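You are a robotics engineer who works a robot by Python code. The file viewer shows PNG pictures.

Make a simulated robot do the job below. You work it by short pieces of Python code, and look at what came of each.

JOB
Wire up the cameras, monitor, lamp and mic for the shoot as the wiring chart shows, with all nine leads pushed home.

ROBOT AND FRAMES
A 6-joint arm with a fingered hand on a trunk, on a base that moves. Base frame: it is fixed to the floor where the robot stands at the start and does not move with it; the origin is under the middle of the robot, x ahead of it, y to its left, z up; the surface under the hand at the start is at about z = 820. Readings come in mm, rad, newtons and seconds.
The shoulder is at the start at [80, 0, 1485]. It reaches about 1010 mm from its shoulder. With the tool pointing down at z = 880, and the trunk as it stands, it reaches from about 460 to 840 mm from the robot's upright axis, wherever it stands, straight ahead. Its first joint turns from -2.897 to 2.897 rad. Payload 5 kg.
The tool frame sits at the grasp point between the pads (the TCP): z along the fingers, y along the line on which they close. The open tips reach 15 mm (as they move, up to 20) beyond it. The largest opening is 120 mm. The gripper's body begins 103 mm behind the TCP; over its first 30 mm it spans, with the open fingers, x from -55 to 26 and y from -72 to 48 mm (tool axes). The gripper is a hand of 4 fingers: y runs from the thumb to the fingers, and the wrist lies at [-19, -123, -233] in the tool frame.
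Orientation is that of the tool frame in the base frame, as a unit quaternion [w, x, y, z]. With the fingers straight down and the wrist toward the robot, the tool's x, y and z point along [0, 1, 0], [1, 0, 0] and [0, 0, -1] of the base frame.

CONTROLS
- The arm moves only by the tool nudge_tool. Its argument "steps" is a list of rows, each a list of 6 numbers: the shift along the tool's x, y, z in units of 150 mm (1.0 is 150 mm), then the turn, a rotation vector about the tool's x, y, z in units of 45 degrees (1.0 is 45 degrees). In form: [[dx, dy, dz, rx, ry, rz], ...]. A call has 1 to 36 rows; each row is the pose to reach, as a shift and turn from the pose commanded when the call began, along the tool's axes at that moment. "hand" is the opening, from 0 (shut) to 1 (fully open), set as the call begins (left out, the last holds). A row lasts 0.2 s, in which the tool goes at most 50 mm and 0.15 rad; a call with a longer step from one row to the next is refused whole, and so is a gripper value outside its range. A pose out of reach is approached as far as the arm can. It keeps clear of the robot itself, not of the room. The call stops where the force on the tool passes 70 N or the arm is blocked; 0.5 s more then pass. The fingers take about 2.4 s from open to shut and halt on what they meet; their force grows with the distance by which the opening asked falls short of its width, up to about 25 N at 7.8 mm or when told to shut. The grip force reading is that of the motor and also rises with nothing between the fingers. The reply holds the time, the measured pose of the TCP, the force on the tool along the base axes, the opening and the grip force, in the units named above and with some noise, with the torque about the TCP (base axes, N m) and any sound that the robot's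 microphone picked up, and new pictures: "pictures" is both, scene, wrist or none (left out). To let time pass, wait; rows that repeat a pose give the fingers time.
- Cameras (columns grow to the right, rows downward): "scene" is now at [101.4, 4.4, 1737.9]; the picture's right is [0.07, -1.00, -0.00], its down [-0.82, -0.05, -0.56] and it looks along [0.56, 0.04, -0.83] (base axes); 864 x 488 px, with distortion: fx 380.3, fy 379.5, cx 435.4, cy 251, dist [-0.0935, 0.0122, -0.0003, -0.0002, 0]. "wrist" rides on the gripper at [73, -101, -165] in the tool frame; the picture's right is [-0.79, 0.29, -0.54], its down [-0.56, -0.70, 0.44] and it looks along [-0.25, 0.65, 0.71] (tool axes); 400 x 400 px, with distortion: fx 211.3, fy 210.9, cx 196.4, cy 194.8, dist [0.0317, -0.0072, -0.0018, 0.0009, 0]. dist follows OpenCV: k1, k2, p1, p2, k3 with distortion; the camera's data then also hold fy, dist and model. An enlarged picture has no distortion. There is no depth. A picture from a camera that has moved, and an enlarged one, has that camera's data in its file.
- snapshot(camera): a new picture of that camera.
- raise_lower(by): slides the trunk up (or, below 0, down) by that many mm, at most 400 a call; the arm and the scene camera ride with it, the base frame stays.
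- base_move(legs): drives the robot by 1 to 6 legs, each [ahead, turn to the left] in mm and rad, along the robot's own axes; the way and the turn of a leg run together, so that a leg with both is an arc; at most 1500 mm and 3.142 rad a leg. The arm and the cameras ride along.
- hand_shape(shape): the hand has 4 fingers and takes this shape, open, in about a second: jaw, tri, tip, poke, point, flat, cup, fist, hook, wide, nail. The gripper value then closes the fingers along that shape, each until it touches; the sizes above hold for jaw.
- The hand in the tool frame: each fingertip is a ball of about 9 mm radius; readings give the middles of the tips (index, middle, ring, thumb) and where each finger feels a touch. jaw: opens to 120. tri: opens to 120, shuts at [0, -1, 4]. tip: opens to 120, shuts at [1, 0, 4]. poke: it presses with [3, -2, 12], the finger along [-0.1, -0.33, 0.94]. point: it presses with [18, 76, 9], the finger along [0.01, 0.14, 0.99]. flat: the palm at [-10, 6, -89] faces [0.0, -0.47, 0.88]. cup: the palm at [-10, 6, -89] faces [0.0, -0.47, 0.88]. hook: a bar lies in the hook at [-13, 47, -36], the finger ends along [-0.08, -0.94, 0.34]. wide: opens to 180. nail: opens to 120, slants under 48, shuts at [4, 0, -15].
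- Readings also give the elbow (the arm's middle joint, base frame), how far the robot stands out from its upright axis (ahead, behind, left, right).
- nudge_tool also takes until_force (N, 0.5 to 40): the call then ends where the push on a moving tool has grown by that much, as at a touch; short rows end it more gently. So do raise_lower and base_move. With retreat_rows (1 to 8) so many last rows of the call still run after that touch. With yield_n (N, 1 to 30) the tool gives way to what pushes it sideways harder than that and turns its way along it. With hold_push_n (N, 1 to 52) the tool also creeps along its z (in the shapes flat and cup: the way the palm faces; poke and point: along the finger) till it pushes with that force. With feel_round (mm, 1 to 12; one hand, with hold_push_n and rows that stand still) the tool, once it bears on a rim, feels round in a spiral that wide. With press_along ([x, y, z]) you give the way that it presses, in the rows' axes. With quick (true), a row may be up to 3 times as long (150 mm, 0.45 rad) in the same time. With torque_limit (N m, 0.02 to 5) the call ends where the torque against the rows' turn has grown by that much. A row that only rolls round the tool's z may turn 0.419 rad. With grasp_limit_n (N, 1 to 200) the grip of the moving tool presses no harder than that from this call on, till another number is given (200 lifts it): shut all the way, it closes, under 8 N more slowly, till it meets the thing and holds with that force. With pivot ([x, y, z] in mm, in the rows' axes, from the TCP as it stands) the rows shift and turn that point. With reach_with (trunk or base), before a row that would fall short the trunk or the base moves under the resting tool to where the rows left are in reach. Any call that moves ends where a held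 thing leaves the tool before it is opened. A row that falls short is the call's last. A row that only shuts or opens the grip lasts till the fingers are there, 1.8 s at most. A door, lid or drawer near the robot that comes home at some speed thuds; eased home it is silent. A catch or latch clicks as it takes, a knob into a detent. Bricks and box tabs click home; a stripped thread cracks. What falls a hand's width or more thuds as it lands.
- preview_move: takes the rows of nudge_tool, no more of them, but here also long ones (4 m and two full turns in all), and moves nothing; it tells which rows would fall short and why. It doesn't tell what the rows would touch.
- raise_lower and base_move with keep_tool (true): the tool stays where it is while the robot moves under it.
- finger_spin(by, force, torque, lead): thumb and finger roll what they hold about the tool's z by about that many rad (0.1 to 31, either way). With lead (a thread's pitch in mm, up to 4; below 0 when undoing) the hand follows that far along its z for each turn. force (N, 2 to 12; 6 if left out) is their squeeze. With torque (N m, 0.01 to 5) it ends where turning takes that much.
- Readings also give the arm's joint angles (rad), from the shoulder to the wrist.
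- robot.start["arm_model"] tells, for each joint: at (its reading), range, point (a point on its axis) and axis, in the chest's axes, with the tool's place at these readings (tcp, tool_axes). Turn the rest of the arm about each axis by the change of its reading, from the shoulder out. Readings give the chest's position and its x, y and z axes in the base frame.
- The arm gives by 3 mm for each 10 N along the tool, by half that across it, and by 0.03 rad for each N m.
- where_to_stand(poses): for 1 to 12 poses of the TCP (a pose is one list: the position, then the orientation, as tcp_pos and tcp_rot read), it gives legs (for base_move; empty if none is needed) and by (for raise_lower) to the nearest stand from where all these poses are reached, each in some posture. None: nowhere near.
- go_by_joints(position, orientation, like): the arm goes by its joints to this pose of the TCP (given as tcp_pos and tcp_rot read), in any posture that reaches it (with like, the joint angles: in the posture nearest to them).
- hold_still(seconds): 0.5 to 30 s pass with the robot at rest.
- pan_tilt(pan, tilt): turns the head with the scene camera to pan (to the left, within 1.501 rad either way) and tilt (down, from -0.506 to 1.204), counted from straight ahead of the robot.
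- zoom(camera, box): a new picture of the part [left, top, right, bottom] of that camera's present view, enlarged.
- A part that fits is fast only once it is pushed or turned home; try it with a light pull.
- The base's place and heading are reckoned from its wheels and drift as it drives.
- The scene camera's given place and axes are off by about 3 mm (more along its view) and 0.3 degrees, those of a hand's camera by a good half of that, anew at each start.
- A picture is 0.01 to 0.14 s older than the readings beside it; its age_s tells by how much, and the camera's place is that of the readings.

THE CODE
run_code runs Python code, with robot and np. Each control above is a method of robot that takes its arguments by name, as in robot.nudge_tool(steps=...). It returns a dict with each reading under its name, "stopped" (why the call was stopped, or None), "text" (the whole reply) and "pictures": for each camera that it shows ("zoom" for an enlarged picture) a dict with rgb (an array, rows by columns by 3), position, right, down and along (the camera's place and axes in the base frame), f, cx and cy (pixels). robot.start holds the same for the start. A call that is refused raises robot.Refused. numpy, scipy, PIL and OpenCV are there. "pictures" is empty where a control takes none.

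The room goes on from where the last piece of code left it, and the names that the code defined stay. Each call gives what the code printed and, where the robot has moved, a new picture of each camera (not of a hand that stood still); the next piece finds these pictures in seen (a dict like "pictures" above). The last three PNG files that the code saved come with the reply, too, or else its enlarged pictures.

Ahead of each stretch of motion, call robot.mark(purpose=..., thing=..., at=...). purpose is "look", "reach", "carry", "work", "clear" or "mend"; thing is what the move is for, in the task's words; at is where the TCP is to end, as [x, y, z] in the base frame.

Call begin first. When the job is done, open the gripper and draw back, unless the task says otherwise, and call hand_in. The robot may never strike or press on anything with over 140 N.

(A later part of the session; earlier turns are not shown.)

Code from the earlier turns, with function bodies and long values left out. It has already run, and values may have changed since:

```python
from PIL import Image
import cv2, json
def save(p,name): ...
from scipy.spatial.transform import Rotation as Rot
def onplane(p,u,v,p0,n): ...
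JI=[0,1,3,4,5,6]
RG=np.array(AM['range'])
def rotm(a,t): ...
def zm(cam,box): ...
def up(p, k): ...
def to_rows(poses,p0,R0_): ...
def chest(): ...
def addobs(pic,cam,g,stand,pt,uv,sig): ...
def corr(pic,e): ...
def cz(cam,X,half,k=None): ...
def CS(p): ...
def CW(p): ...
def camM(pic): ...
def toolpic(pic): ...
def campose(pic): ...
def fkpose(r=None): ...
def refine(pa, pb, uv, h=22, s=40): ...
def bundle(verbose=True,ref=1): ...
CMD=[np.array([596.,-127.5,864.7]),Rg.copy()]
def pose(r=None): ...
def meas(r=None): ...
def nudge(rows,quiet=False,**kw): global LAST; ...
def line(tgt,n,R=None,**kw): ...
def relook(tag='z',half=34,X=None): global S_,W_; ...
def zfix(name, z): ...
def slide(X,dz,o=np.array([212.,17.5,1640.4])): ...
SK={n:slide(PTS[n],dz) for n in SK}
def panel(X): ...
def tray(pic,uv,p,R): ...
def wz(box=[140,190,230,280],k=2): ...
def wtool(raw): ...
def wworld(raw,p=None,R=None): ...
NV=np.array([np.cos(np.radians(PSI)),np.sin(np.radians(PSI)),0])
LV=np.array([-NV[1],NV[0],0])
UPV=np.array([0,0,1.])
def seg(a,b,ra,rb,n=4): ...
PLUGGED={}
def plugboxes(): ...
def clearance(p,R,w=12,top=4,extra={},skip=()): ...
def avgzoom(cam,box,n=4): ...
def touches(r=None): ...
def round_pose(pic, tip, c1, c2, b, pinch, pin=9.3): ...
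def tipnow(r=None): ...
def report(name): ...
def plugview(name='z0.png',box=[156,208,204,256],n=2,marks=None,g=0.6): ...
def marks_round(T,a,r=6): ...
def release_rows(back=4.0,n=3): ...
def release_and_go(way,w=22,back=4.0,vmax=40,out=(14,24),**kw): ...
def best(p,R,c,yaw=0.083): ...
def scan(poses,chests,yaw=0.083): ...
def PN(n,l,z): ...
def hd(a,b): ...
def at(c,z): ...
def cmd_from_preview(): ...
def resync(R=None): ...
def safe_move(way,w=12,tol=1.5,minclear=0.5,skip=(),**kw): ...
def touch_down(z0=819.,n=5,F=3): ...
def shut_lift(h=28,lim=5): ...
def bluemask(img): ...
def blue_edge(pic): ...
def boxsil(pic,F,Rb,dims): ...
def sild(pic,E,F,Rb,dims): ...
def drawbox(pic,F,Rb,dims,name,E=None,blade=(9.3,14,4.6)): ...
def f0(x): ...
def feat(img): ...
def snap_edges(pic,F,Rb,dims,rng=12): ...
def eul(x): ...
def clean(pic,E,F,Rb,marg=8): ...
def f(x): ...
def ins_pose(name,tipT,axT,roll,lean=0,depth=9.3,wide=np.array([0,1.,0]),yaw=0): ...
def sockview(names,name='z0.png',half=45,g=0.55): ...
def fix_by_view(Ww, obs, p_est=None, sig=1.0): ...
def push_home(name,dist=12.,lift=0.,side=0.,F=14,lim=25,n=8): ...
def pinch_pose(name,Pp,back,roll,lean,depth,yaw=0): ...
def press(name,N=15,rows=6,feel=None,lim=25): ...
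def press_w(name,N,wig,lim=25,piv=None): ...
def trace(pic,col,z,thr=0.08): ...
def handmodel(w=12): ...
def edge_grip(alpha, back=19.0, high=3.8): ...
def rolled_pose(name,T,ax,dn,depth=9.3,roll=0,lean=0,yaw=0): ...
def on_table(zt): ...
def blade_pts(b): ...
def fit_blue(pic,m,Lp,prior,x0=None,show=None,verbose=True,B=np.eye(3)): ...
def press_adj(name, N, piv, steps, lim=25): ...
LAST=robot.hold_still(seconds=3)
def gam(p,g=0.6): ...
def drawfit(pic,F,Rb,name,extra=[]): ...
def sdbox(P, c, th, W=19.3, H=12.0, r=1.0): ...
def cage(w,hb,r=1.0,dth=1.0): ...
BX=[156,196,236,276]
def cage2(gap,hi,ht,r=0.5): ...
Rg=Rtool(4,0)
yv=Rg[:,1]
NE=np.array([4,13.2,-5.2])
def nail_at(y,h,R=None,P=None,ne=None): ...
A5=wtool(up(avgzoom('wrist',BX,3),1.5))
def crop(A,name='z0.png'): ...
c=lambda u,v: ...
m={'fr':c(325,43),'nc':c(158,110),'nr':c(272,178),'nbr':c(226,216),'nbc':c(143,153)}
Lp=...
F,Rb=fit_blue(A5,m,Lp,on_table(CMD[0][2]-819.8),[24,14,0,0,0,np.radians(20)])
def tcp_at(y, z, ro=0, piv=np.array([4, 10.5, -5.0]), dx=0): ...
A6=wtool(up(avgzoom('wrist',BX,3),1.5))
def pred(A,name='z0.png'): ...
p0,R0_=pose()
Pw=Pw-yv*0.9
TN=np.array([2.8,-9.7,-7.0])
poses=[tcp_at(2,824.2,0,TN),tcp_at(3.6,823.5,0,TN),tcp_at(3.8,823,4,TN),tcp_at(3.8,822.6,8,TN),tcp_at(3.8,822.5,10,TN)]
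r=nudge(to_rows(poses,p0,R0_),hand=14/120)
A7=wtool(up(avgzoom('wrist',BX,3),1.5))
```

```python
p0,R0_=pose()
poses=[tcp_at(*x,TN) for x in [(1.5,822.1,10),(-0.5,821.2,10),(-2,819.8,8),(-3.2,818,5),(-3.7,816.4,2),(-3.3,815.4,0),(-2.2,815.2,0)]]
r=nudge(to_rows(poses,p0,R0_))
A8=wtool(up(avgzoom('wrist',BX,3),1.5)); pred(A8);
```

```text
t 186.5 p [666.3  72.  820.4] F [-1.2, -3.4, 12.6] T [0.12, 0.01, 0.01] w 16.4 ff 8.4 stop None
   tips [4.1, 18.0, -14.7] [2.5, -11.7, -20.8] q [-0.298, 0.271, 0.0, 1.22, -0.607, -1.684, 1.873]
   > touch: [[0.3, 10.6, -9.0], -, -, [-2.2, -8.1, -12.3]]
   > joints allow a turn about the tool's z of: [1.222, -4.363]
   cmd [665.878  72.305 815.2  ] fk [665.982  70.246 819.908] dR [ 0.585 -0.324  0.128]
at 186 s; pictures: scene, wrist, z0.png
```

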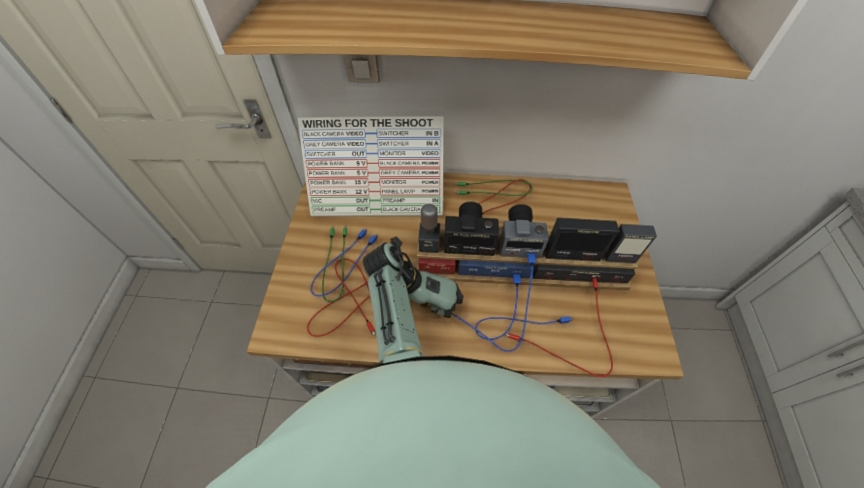

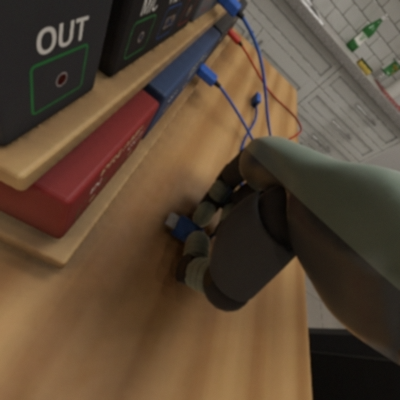

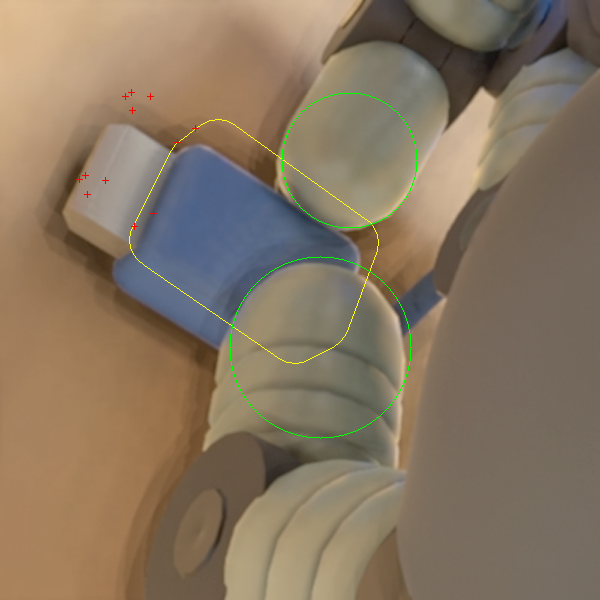

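```python
p0,R0_=pose(); IB=np.array([4.1,18,-14.3])
poses=[tcp_at(-2.2,815.2,ro,IB) for ro in (3,6,8,8)]
r=nudge(to_rows(poses,p0,R0_),hand=17.2/120,grasp_limit_n=2)
A9=wtool(up(avgzoom('wrist',BX,3),1.5)); pred(A9);
```

```text
t 187.8 p [665.2  74.1 816.9] F [0.3, -0.4, 0.7] T [-0.03, 0.01, -0.02] w 19.4 ff 0.0 stop None
   tips [4.3, 18.5, -14.2] [3.3, -23.3, -13.7] q [-0.239, 0.239, 0.0, 1.3, -0.489, -1.665, 1.81]
   > touch: [[7.8, 22.0, -5.5], -, -, -]
   > joints allow a turn about the tool's z of: [1.396, -4.189]
   cmd [665.752  74.115 817.844] fk [664.966  73.579 817.149] dR [ 0.034 -0.042 -0.097]
at 188 s; pictures: scene, wrist, z0.png
```

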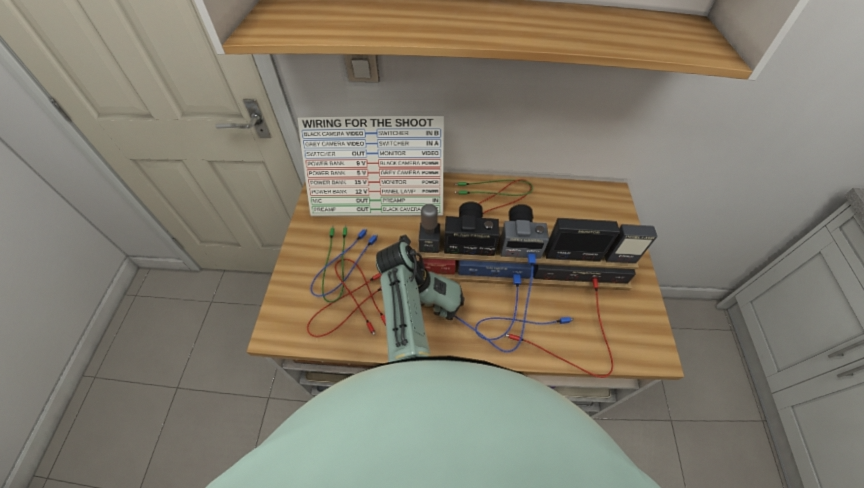

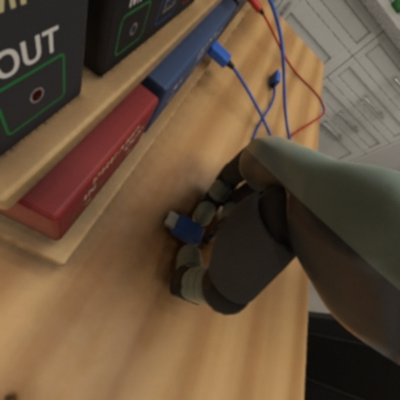

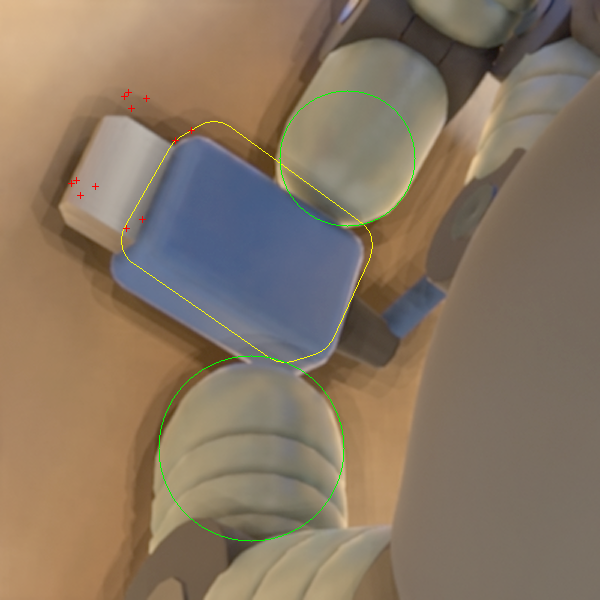

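```python
crop(A9)
```

```text
at 188 s; pictures: z0.png
```

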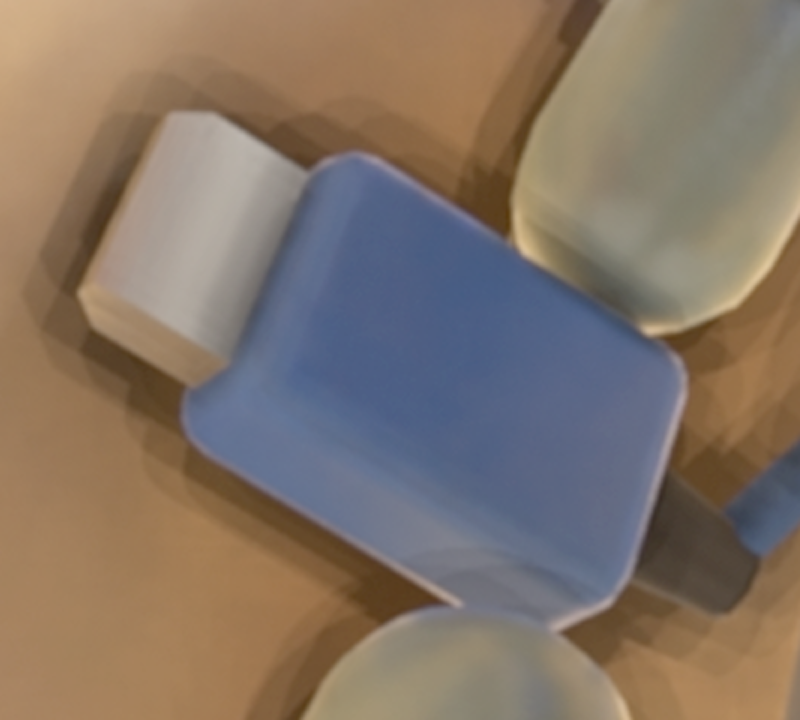

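```python
m={'fr':c(308,171),'fc':c(213,112),'nc':c(112,291),'nr':c(230,362),'nbr':c(190,386),'nbc':c(92,326)}
Lp=[c(*x) for x in [(350,152),(420,185),(500,236),(580,288),(670,345),(687,385),(665,460),(635,570),(612,605),(440,592),(350,537),(260,483),(195,443),(181,410)]]
def on_table_w(p,R):
    def pr(F,Rb):
        Fw=p+R@F; Rw=R@Rb; return [(Fw[2]-abs(Rw[2,1])*9.6-abs(Rw[2,2])*6-819.8)/1.0,Rw[2,0]/0.04]
    return pr
F,Rb=fit_blue(A9,m,Lp,on_table_w(*pose()),[24,0,-9,0,0,0])
drawfit(A9,F,Rb,'z0.png')
p,R=pose(); print('world ypr',np.degrees(Rot.from_matrix(Rg.T@R@Rb).as_euler('ZYX')), p+R@F)
print(((cmd_from_preview()-p)@R).round(1))
```

```text
F [ 25.9  -0.9 -10.2] ypr [-0.4  1.3 -1.6] rms 0.97 sd [0.5 0.8 1.4]
world ypr [-0.607 -1.216  6.414] [691.626  75.35  828.113]
[[  2.9  17.6 -13.7]
 [-12.   -4.6 -56.1]
 [-33.9  -8.3 -64.6]
 [  2.7 -22.9 -14.1]]
at 188 s; pictures: scene, wrist, z0.png
```

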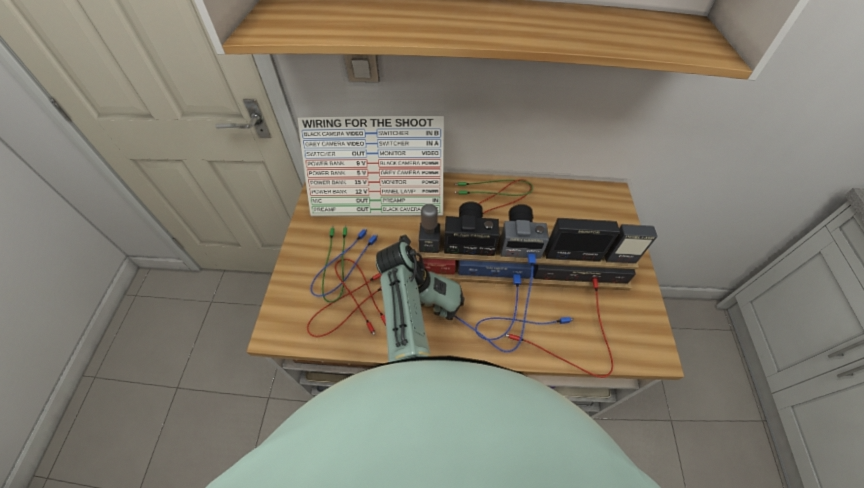

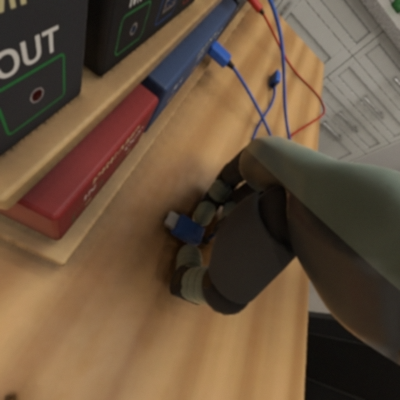

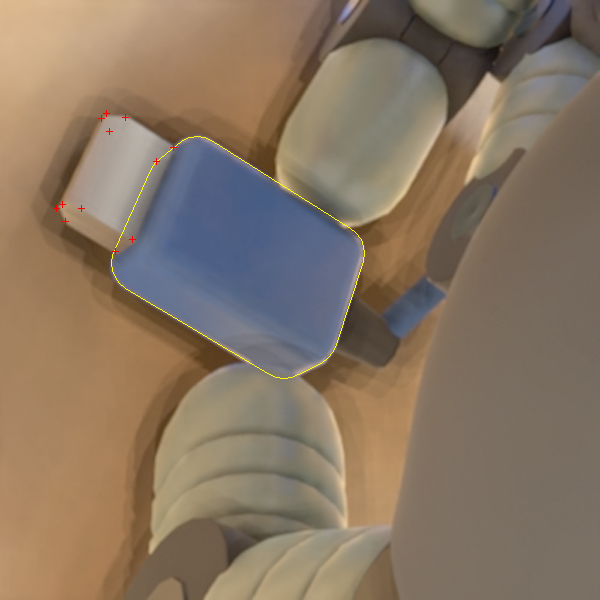

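```python
r=nudge([[0,0,0,0,0,0]],hand=0,grasp_limit_n=6); 
robot.mark(purpose='carry',thing='blue lead plug to switcher IN A',at=[float(v) for v in PN(-33,0,846)])
r=line(CMD[0]+[0,0,20],3,grasp_limit_n=15)
A10=wtool(up(avgzoom('wrist',BX,3),1.5)); crop(A10)
```

```text
t 188.9 p [665.2  74.  816.9] F [0.2, 0.1, -0.3] T [0.0, 0.02, 0.01] w 14.8 ff 6.4 stop None
   tips [4.6, 14.8, -14.5] [2.2, -19.5, -15.9] q [-0.239, 0.239, 0.0, 1.299, -0.489, -1.663, 1.81]
   > mean force: [-0.14, -0.07, 0.21]
   > touch: [[5.3, 8.3, -14.0], -, -, [4.7, -9.8, -16.8]]
   > joints allow a turn about the tool's z of: [1.396, -4.189]
   cmd [665.752  74.115 817.844] fk [665.048  73.402 817.072] dR [ 0.034 -0.042 -0.097]
t 190.5 p [663.9  75.8 838.8] F [-0.9, 0.2, -0.3] T [-0.02, -0.03, -0.02] w 12.8 ff 15.2 stop None
   tips [4.7, 15.5, -13.9] [3.1, -17.7, -16.6] q [-0.243, 0.232, 0.0, 1.37, -0.492, -1.721, 1.784]
   > touch: [[1.7, 9.6, -11.2], -, -, [0.8, -10.1, -12.3]]
   > joints allow a turn about the tool's z of: [1.396, -4.363]
   cmd [665.752  74.115 837.844] fk [664.444  75.258 837.874] dR [ 0.034 -0.042 -0.097]
at 191 s; pictures: scene, wrist, z0.png
```

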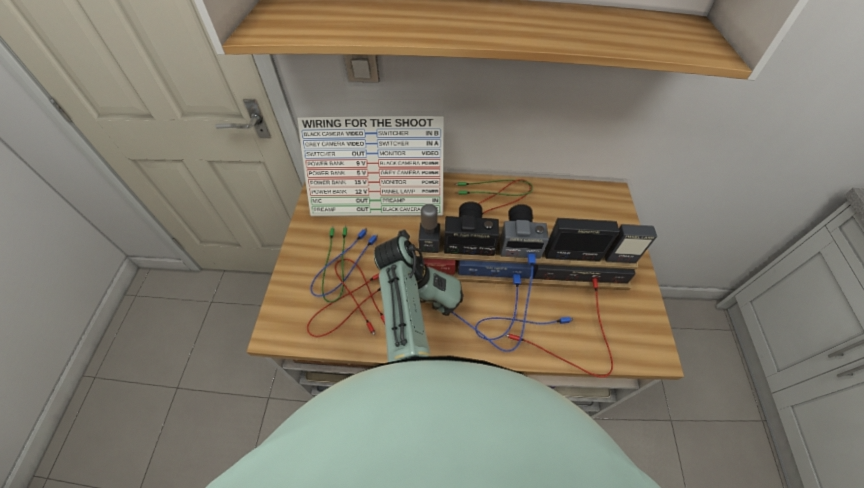

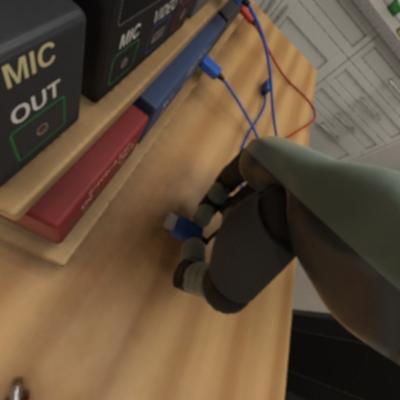

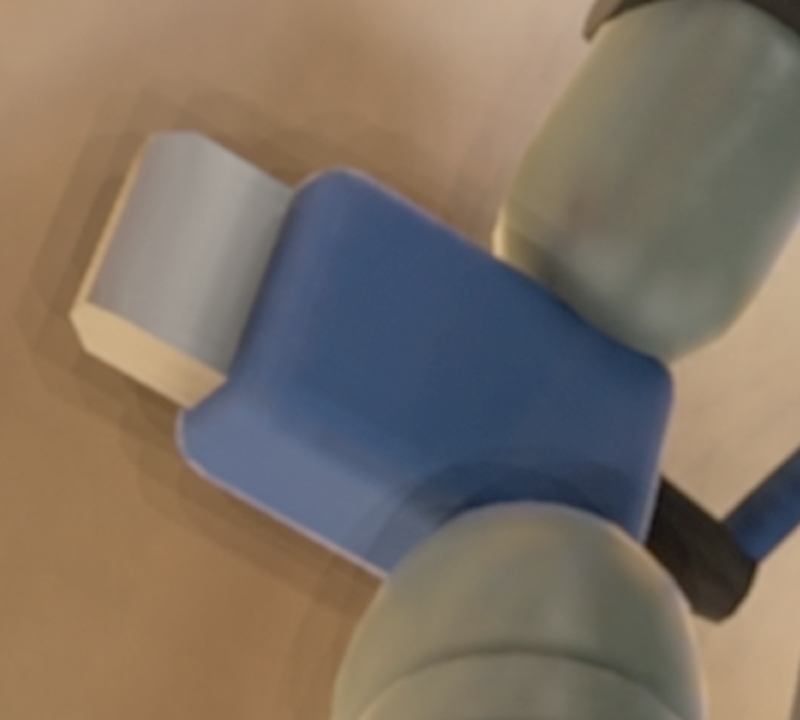

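```python
m={'fr':c(295,190),'fc':c(193,131),'nc':c(95,303),'nr':c(226,378),'nbr':c(188,408),'nbc':c(87,349)}
Lp=[c(*x) for x in [(335,167),(400,198),(490,252),(670,375),(662,460),(645,535),(380,573),(300,527),(230,488),(188,462),(176,430)]]
def in_pinch(y0,s=0.7):
    def pr(F,Rb): return [((F-Rb[:,0]*(F[0]-3)/Rb[0,0])[1]-y0)/s]
    return pr
F,Rb=fit_blue(A10,m,Lp,in_pinch(-1.0),[24,0,-10,0,0,0])
drawfit(A10,F,Rb,'z0.png')
tipT=F+Rb[:,0]*9.0; axT=Rb[:,0]; wideT=Rb[:,1]; Pp=F-axT*(F[0]-3.5)/axT[0]; print(tipT,Pp)
ch=chest()[0]
for lean in (6,8,10,12,16):
    for depth in (0,9.3):
        p,R=ins_pose('SWA',tipT,axT,0,lean,depth=depth,wide=wideT); q,e=best(p,R,ch)
        print(lean,depth,clearance(p,R,16,3),q[JI].round(2),round(e,1))
```

```text
F [25.8 -1.7 -9.1] ypr [-1.2  2.8  2.6] rms 1.48 sd [0.7 1.  1.4]
[34.757 -1.845 -8.663] [  3.5    -1.196 -10.174]
6 0 [(-5.2, 'cam', 'michead'), (19.0, 'index', 'base'), (19.7, 'thumb', 'base')] [-0.13  0.28  1.24 -0.7  -1.51  1.82] 0.0
6 9.3 [(-14.5, 'cam', 'michead'), (12.4, 'index', 'low'), (13.0, 'thumb', 'base')] [-0.13  0.31  1.2  -0.7  -1.5   1.82] 0.0
8 0 [(0.6, 'cam', 'michead'), (18.4, 'index', 'base'), (19.0, 'thumb', 'base')] [-0.13  0.26  1.26 -0.71 -1.48  1.84] 0.0
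8 9.3 [(-8.7, 'cam', 'michead'), (12.1, 'thumb', 'base'), (12.2, 'index', 'base')] [-0.13  0.29  1.22 -0.71 -1.47  1.85] 0.0
10 0 [(6.5, 'cam', 'michead'), (17.7, 'index', 'base'), (18.4, 'thumb', 'base')] [-0.14  0.24  1.27 -0.72 -1.46  1.87] 0.0
10 9.3 [(-2.8, 'cam', 'michead'), (11.2, 'thumb', 'base'), (11.3, 'index', 'base')] [-0.13  0.27  1.24 -0.72 -1.45  1.87] 0.0
12 0 [(12.3, 'cam', 'michead'), (17.0, 'index', 'base'), (17.7, 'thumb', 'base')] [-0.14  0.23  1.29 -0.72 -1.43  1.89] 0.0
12 9.3 [(3.0, 'cam', 'michead'), (10.3, 'thumb', 'base'), (10.4, 'index', 'base')] [-0.13  0.25  1.25 -0.73 -1.42  1.9 ] 0.0
16 0 [(15.7, 'index', 'base'), (16.3, 'thumb', 'base'), (21.6, 'index', 'low')] [-0.14  0.19  1.31 -0.74 -1.37  1.95] 0.0
16 9.3 [(8.6, 'thumb', 'base'), (8.7, 'index', 'base'), (12.3, 'index', 'low')] [-0.14  0.22  1.27 -0.74 -1.36  1.96] 0.0
at 191 s; pictures: z0.png
```

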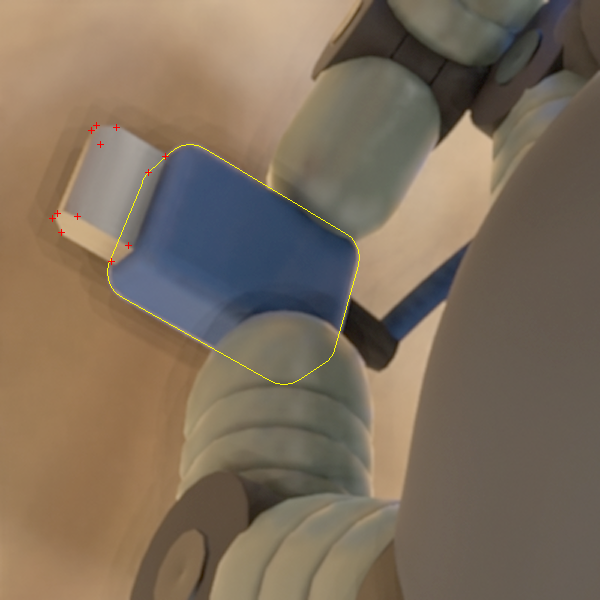

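```python
p1,R1=ins_pose('SWA',tipT,axT,0,9,depth=-10,wide=wideT)
p0,R0_=pose()
r=safe_move([(p1-NV*22+UPV*3+LV*8,R1),(p1,R1)],w=16,vmax=30,blend=15)
report('SWA')
Ww=sockview(['SWA'],half=42)
```

```text
ik err 0.0 q end [-0.14  0.23  1.3  -0.71 -1.48  1.85] clear (13.6, 'cam', 'michead')
t 191.9 p [719.7 -14.9 841.1] F [0.6, 0.5, -0.5] T [0.01, 0.01, -0.03] w 12.8 ff 14.9 stop None
   tips [4.7, 15.5, -13.9] [3.1, -17.7, -16.6] q [-0.134, 0.222, 0.0, 1.311, -0.707, -1.478, 1.841]
   > touch: [[1.9, 9.0, -10.9], -, -, [0.6, -9.6, -12.5]]
   > joints allow a turn about the tool's z of: [1.396, -4.363]
   cmd [721.099 -14.682 841.151] fk [720.96  -14.844 841.323] dR [0.333 0.07  0.057]
   tip rel socket: meas [-10.8  -0.2   0. ] cmd [-10.  -0.   0.] F panel [ 0.6  0.4 -0.5]
SWA [299.2 299.9]
at 192 s; pictures: scene, wrist, z0.png
```

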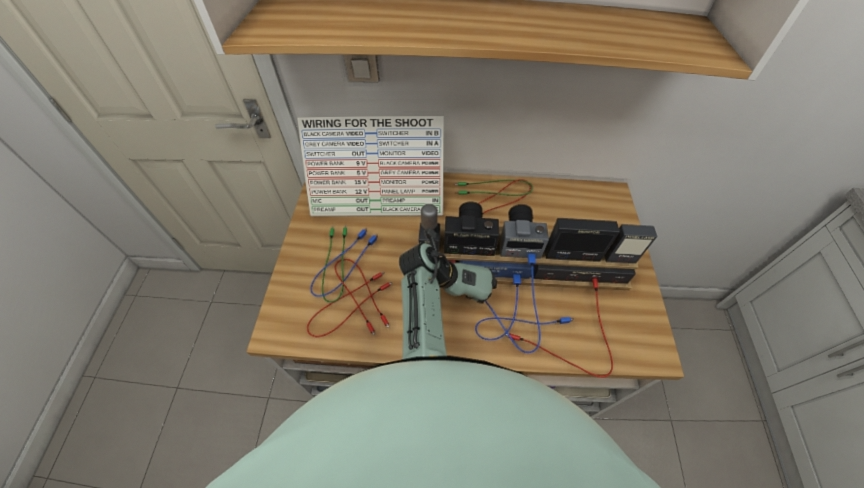

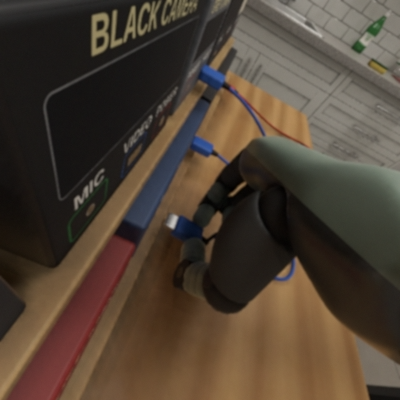

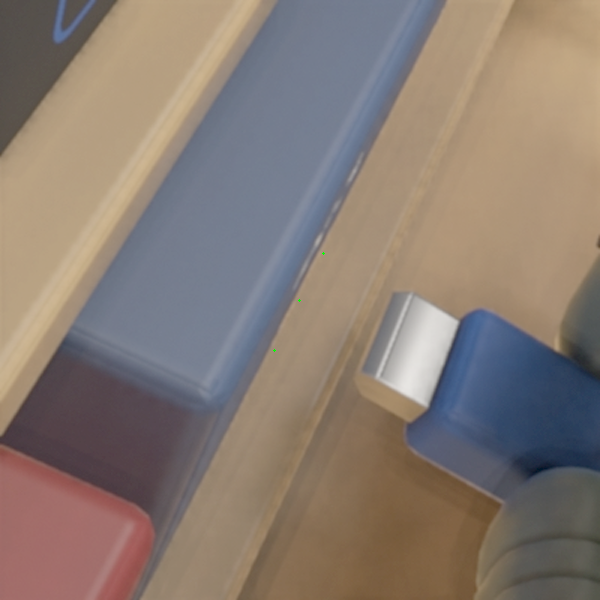

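```python
p2,R2=ins_pose('SWA',tipT,axT,0,9,depth=4,wide=wideT)
robot.mark(purpose='work',thing='blue lead plug into switcher IN A',at=[float(v) for v in p2+NV*5])
r=line(p2,6,until_force=4); report('SWA'); print(clearance(*meas(),16,2))
A11=wtool(up(avgzoom('wrist',[140,186,220,266],2),1.5)); drawfit(A11,F,Rb,'z0.png');
```

```text
t 193.9 p [731.2 -14.7 840.5] F [-0.2, 0.4, -0.7] T [-0.03, -0.01, 0.0] w 12.6 ff 15.1 stop stopped in row 6: the force on the tool changed by as much as was asked; the commanded pose now lies on the row's line, as far along as the tool got
   tips [4.7, 15.5, -13.9] [2.0, -18.3, -17.1] q [-0.131, 0.253, 0.0, 1.262, -0.71, -1.463, 1.852]
   > touch: [[2.3, 8.0, -12.6], -, -, [1.7, -9.8, -13.6]]
   > joints allow a turn about the tool's z of: [1.396, -4.363]
   > stopped in row 6: the force on the tool changed by as much as was asked; the commanded pose now lies on the row's line, as far along as the tool got
   cmd [731.507 -14.642 840.213] fk [731.815 -14.584 839.926] dR [0. 0. 0.]
   tip rel socket: meas [ 0.3 -0.8 -0.8] cmd [ 0.3 -0.8 -0.8] F panel [-0.2  0.4 -0.7]
[(4.1, 'cam', 'michead'), (17.2, 'index', 'base')]
at 194 s; pictures: scene, wrist, z0.png
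```

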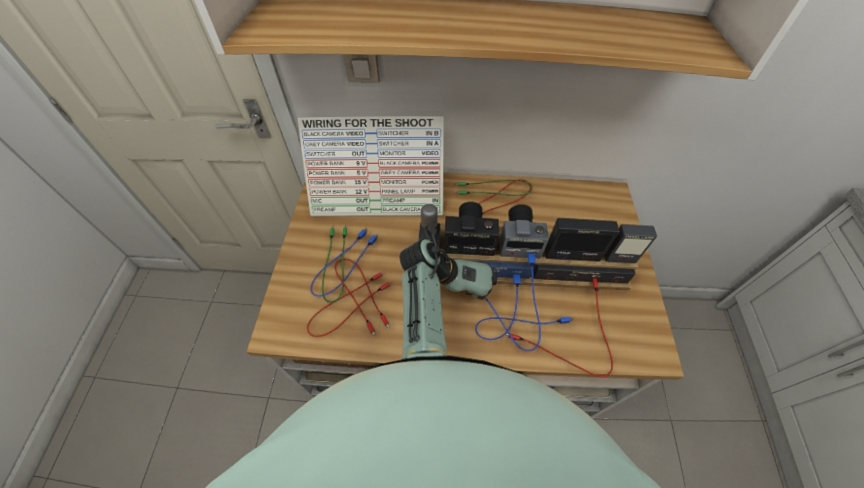

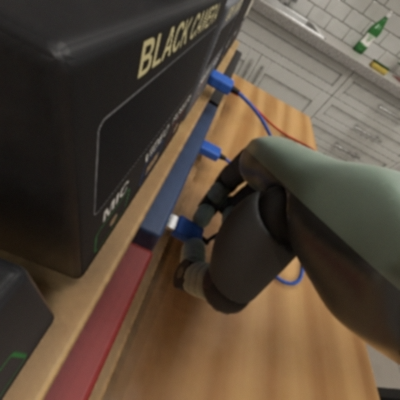

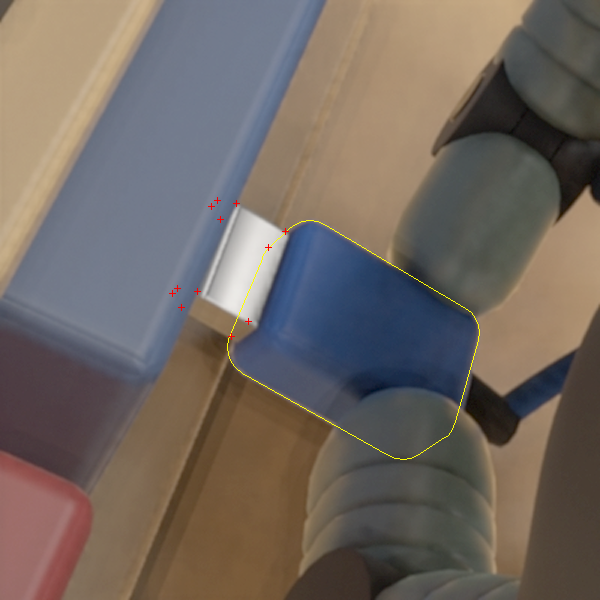

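```python
p2,R2=ins_pose('SWA',tipT,axT,0,11.5,depth=0.6,wide=wideT)
r=line(p2,1,R=R2,quiet=True); report('SWA')
r=press('SWA',N=9,rows=3,feel=2.5,lim=18); print(clearance(*meas(),16,2))
A11=wtool(up(avgzoom('wrist',[140,186,220,266],2),1.5)); drawfit(A11,F,Rb,'z0.png');
```

```text
tip rel socket: meas [1.5 0.4 0.7] cmd [0.6 0.  0. ] F panel [-2.5  0.3 -0.3]
['mean force: [-5.21, -0.09, -0.39]', 'touch: [[5.8, 9.3, -13.8], -, -, [3.6, -9.9, -14.3]]', 'the tool went since the first touch: [2.8, -1.8, -5.4]'] T [0.1, -0.15, -0.02] w 12.3 [6.4, 15.2, -13.3] [4.8, -17.6, -16.9]
   tip rel socket: meas [ 3.4 -1.6 -5. ] cmd [ 4.  -1.6 -6.1] F panel [-6.3 -2.2  0. ]
[(10.9, 'index', 'base'), (12.0, 'thumb', 'base')]
at 211 s; pictures: scene, wrist, z0.png
```

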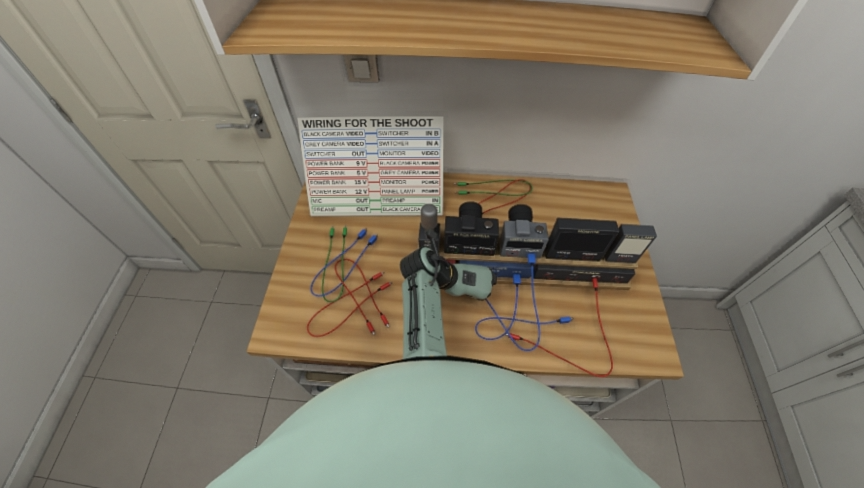

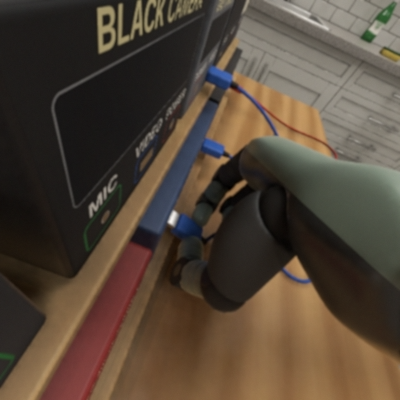

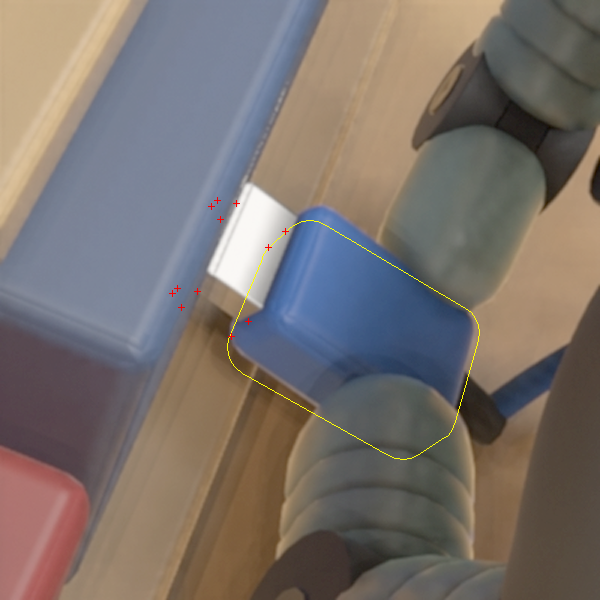

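```python
A11=wtool(up(avgzoom('wrist',[140,186,220,266],4),1.5))
def crop2(A,u0,v0,name='z0.png',w=400,h=360):
    Image.fromarray(cv2.resize(gam(A)[v0:v0+h,u0:u0+w],None,fx=2,fy=2,interpolation=cv2.INTER_CUBIC)).save(name)
    return lambda u,v:(u/2+u0-0.25,v/2+v0-0.25)
c=crop2(A11,140,120)
```

```text
at 211 s; pictures: z0.png
```

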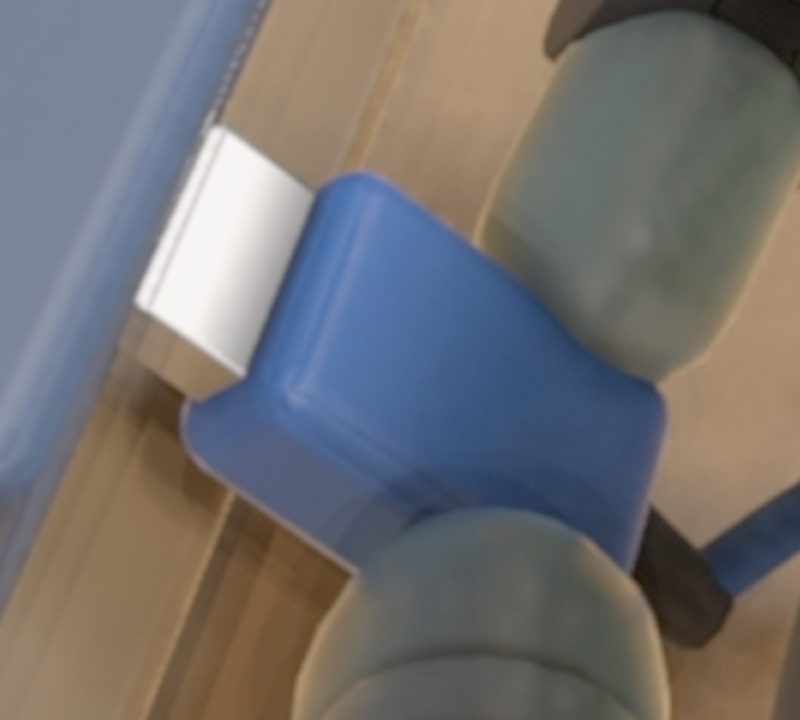

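```python
m={'fr':c(315,193),'fc':c(226,128),'nc':c(146,308),'nr':c(247,378),'nbr':c(196,402)}
Lp=[c(*x) for x in [(360,171),(410,198),(470,240),(666,410),(655,480),(635,560),(350,568),(290,530),(230,490),(192,460),(180,425)]]
F2,Rb2=fit_blue(A11,m,Lp,in_pinch(-1.0),[24,0,-14,0,np.radians(-10),0])
drawfit(A11,F2,Rb2,'z0.png')
def plugstate(F,Rb,name,pr=None):
    p,R=meas() if pr is None else pr
    tip=panel(p+R@(F+Rb[:,0]*9))-panel(SK[name]); Pm=np.stack([NV,-LV,-UPV],1)
    y,pi,ro=np.degrees(Rot.from_matrix(Pm.T@R@Rb).as_euler('ZYX'))
    print('tip rel socket',tip.round(1),'plug yaw(left)',round(-y,1),'nose up',round(pi,1),'roll',round(ro,1)); return tip
plugstate(F2,Rb2,'SWA'); print(F2-Rb2[:,0]*(F2[0]-4.5)/Rb2[0,0])
s=zm('scene',[420,245,560,325]); save(s,'z1.png')
```

```text
F [ 26.9  -2.2 -13.9] ypr [-2.1 -7.6  1.9] rms 0.49 sd [0.6 0.7 1.2]
tip rel socket [ 2.6 -0.7  1.5] plug yaw(left) 1.5 nose up 23.9 roll -0.8
[  4.5    -1.353 -10.901]
at 211 s; pictures: z0.png, z1.png
```

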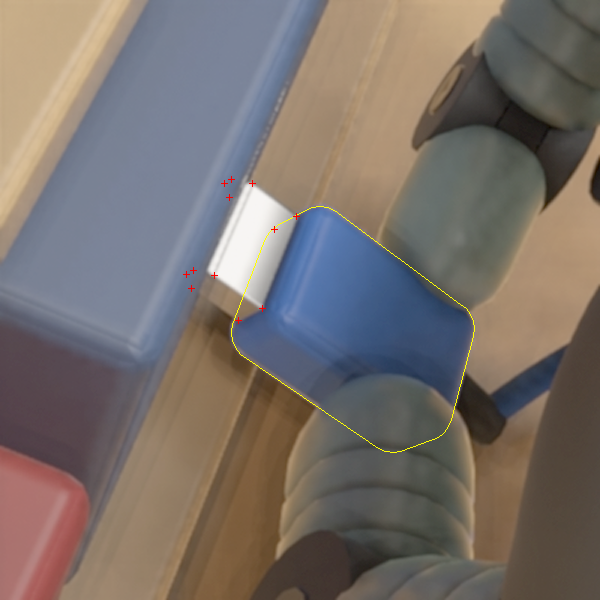

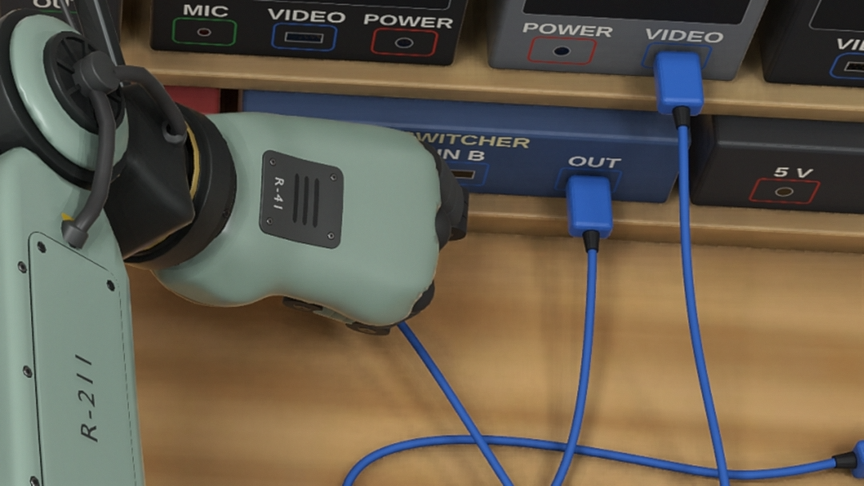

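```python
Pp=np.array([4.5,-1.35,-10.9]); F,Rb=F2,Rb2; tipT=F+Rb[:,0]*9
r=press_adj('SWA',6,Pp,[(0.2,2,0.5,0,0),(0.4,4.5,1,0,0),(0.6,7,1.5,0,0),(0.8,9.5,2,0,0),(1,11.5,2.5,0,0),(1,12.3,2.5,0,0)],lim=15)
print('pinch rel',(panel(meas()[0]+meas()[1]@Pp)-panel(SK['SWA'])).round(1),clearance(*meas(),16,2))
A12=wtool(up(avgzoom('wrist',[140,186,220,266],3),1.5)); c=crop2(A12,140,160)
```

```text
['touch: [[3.2, 8.6, -13.0], -, -, [4.7, -11.2, -13.8]]'] T [-0.02, 0.04, -0.04] w 12.3 ff 15.0 [5.0, 14.5, -13.9] [6.4, -18.3, -16.5]
   tip rel socket: meas [ 1.9  1.2 14.2] cmd [ 2.6  1.2 13.4] F panel [-3.7 -0.5 -1. ]
pinch rel [-26.6   0.3   0.4] [(18.7, 'index', 'low'), (18.8, 'index', 'base')]
at 213 s; pictures: scene, wrist, z0.png
```

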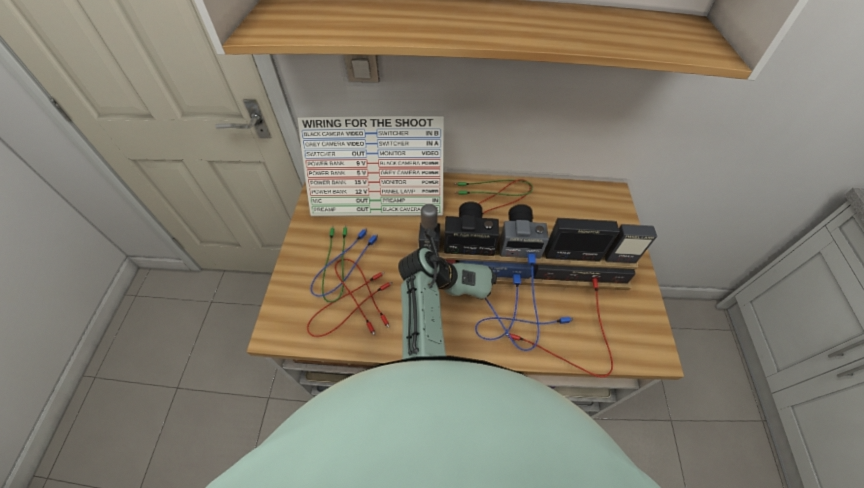

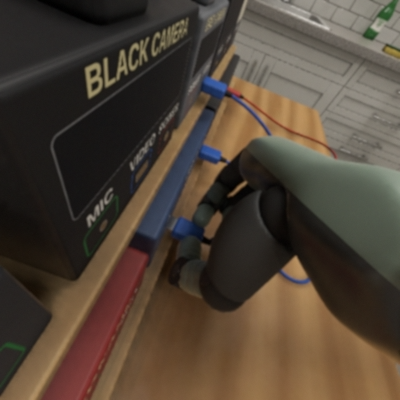

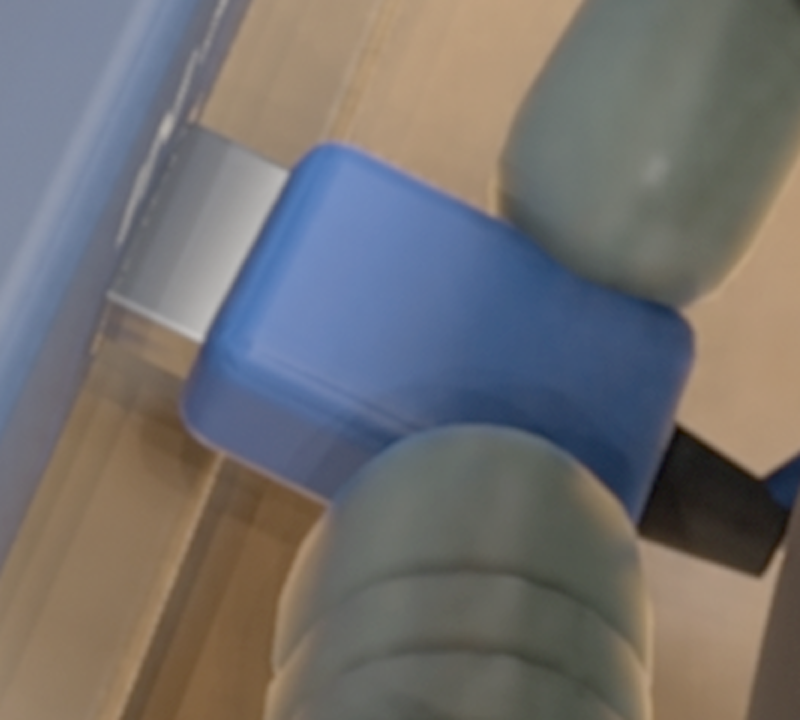

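```python
m={'fr':c(290,170),'nr':c(203,343)}
Lp=[c(*x) for x in [(330,141),(400,170),(480,207),(694,345),(680,420),(645,505),(320,497),(260,470),(205,443),(180,410)]]
F2,Rb2=fit_blue(A12,m,Lp,in_pinch(-1.3),[25,0,-4,0,np.radians(15),0]); drawfit(A12,F2,Rb2,'z0.png')
plugstate(F2,Rb2,'SWA'); print(F2-Rb2[:,0]*(F2[0]-4.5)/Rb2[0,0])
```

```text
F [24.  -0.6 -5.1] ypr [ 1.9 14.  -0. ] rms 0.67 sd [1.1 1.9 2.3]
tip rel socket [ 2.7 -1.4  1.8] plug yaw(left) -3.2 nose up 4.5 roll -1.2
[ 4.5   -1.258 -9.963]
at 213 s; pictures: z0.png
```

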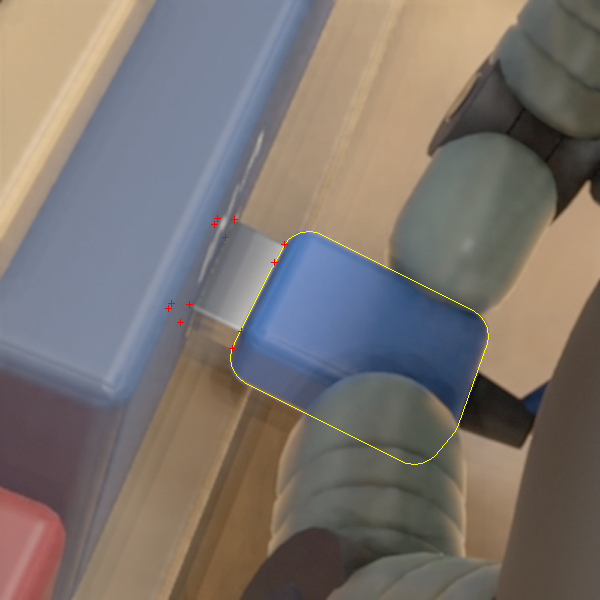

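```python
F,Rb=F2,Rb2; tipT=F+Rb[:,0]*9; Pp=np.array([4.5,-1.3,-10.])
r=press_adj('SWA',21,Pp,[(-0.7,1.0,0,0,1),(-1.2,1.6,0,0.5,1.5),(-1.2,1.6,0,1.5,1.5),(-1.2,1.6,0,0.5,1.5),(-1.2,1.6,0,0.5,1.5),(-1.2,1.6,0,0.5,1.5)],lim=25)
print(clearance(*meas(),16,2))
A12=wtool(up(avgzoom('wrist',[140,186,220,266],2),1.5)); c=crop2(A12,140,160)
```

```text
['mean force: [-12.26, -5.28, 0.51]', 'touch: [[0.9, 9.2, -9.2], -, -, [-2.6, -9.0, -11.0]]', 'heard: snap'] T [0.07, -0.16, -0.04] w 10.3 ff 24.6 [4.0, 16.6, -12.8] [0.0, -16.0, -16.6]
   tip rel socket: meas [13.2 -3.   5.4] cmd [13.6 -3.   4.4] F panel [-13.3  -4.   -0.5]
[(8.0, 'index', 'low'), (10.6, 'thumb', 'low')]
at 214 s; pictures: scene, wrist, z0.png
```

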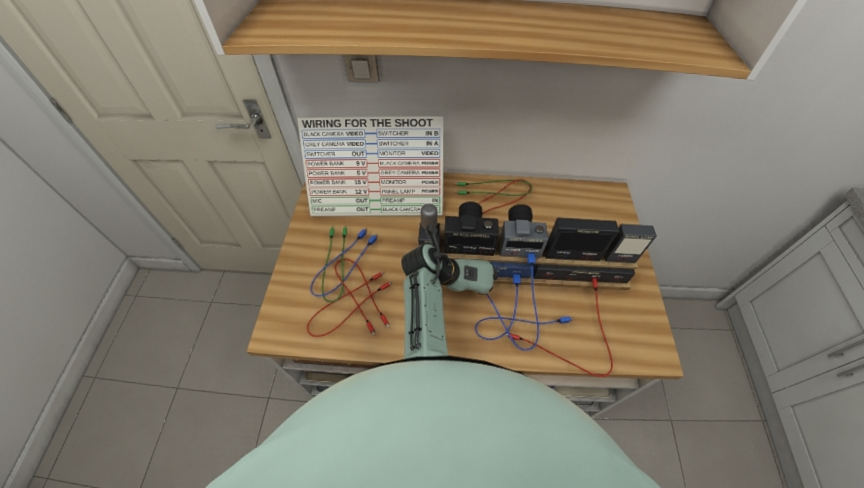

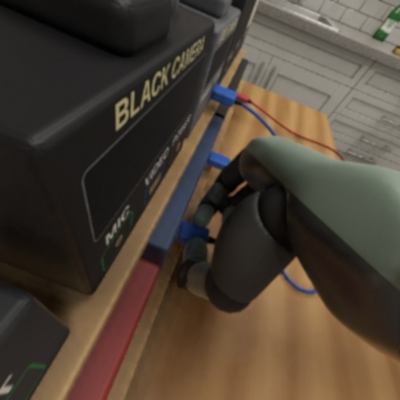

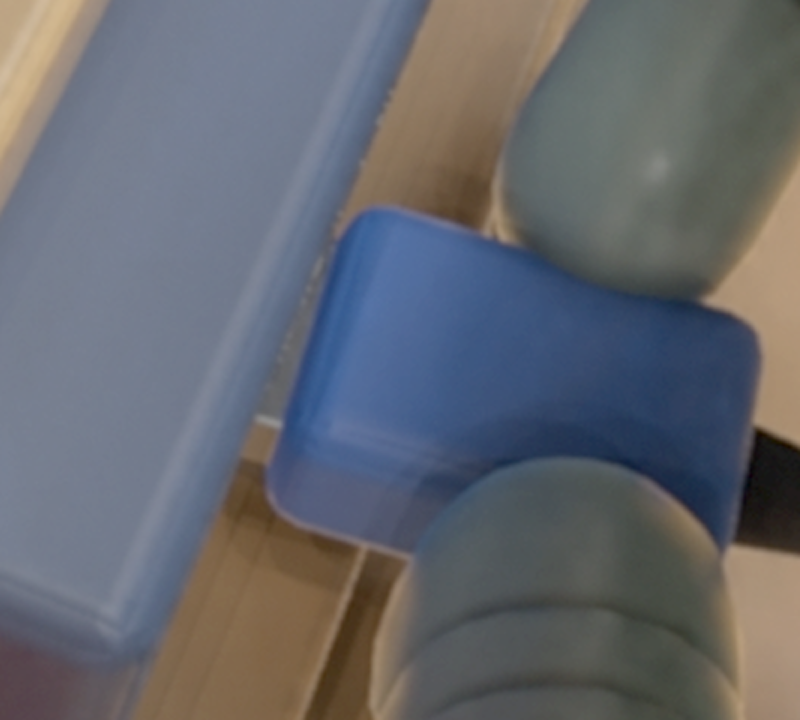

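```python
PLUGGED['SWA']='blue'
SL=CS(up(avgzoom('scene',[250,205,500,346],3),1.5)); save(SL,'z0.png')
SB=CS(up(avgzoom('scene',[420,160,564,241],3),1.5)); save(SB,'z1.png')
print(RG, JI)
```

```text
[[-2.862  2.862]
 [-1.152  2.164]
 [ 0.     0.   ]
 [ 0.035  2.566]
 [-2.862  2.862]
 [-2.007  2.007]
 [-3.002  3.002]] [0, 1, 3, 4, 5, 6]
at 214 s; pictures: z0.png, z1.png
```

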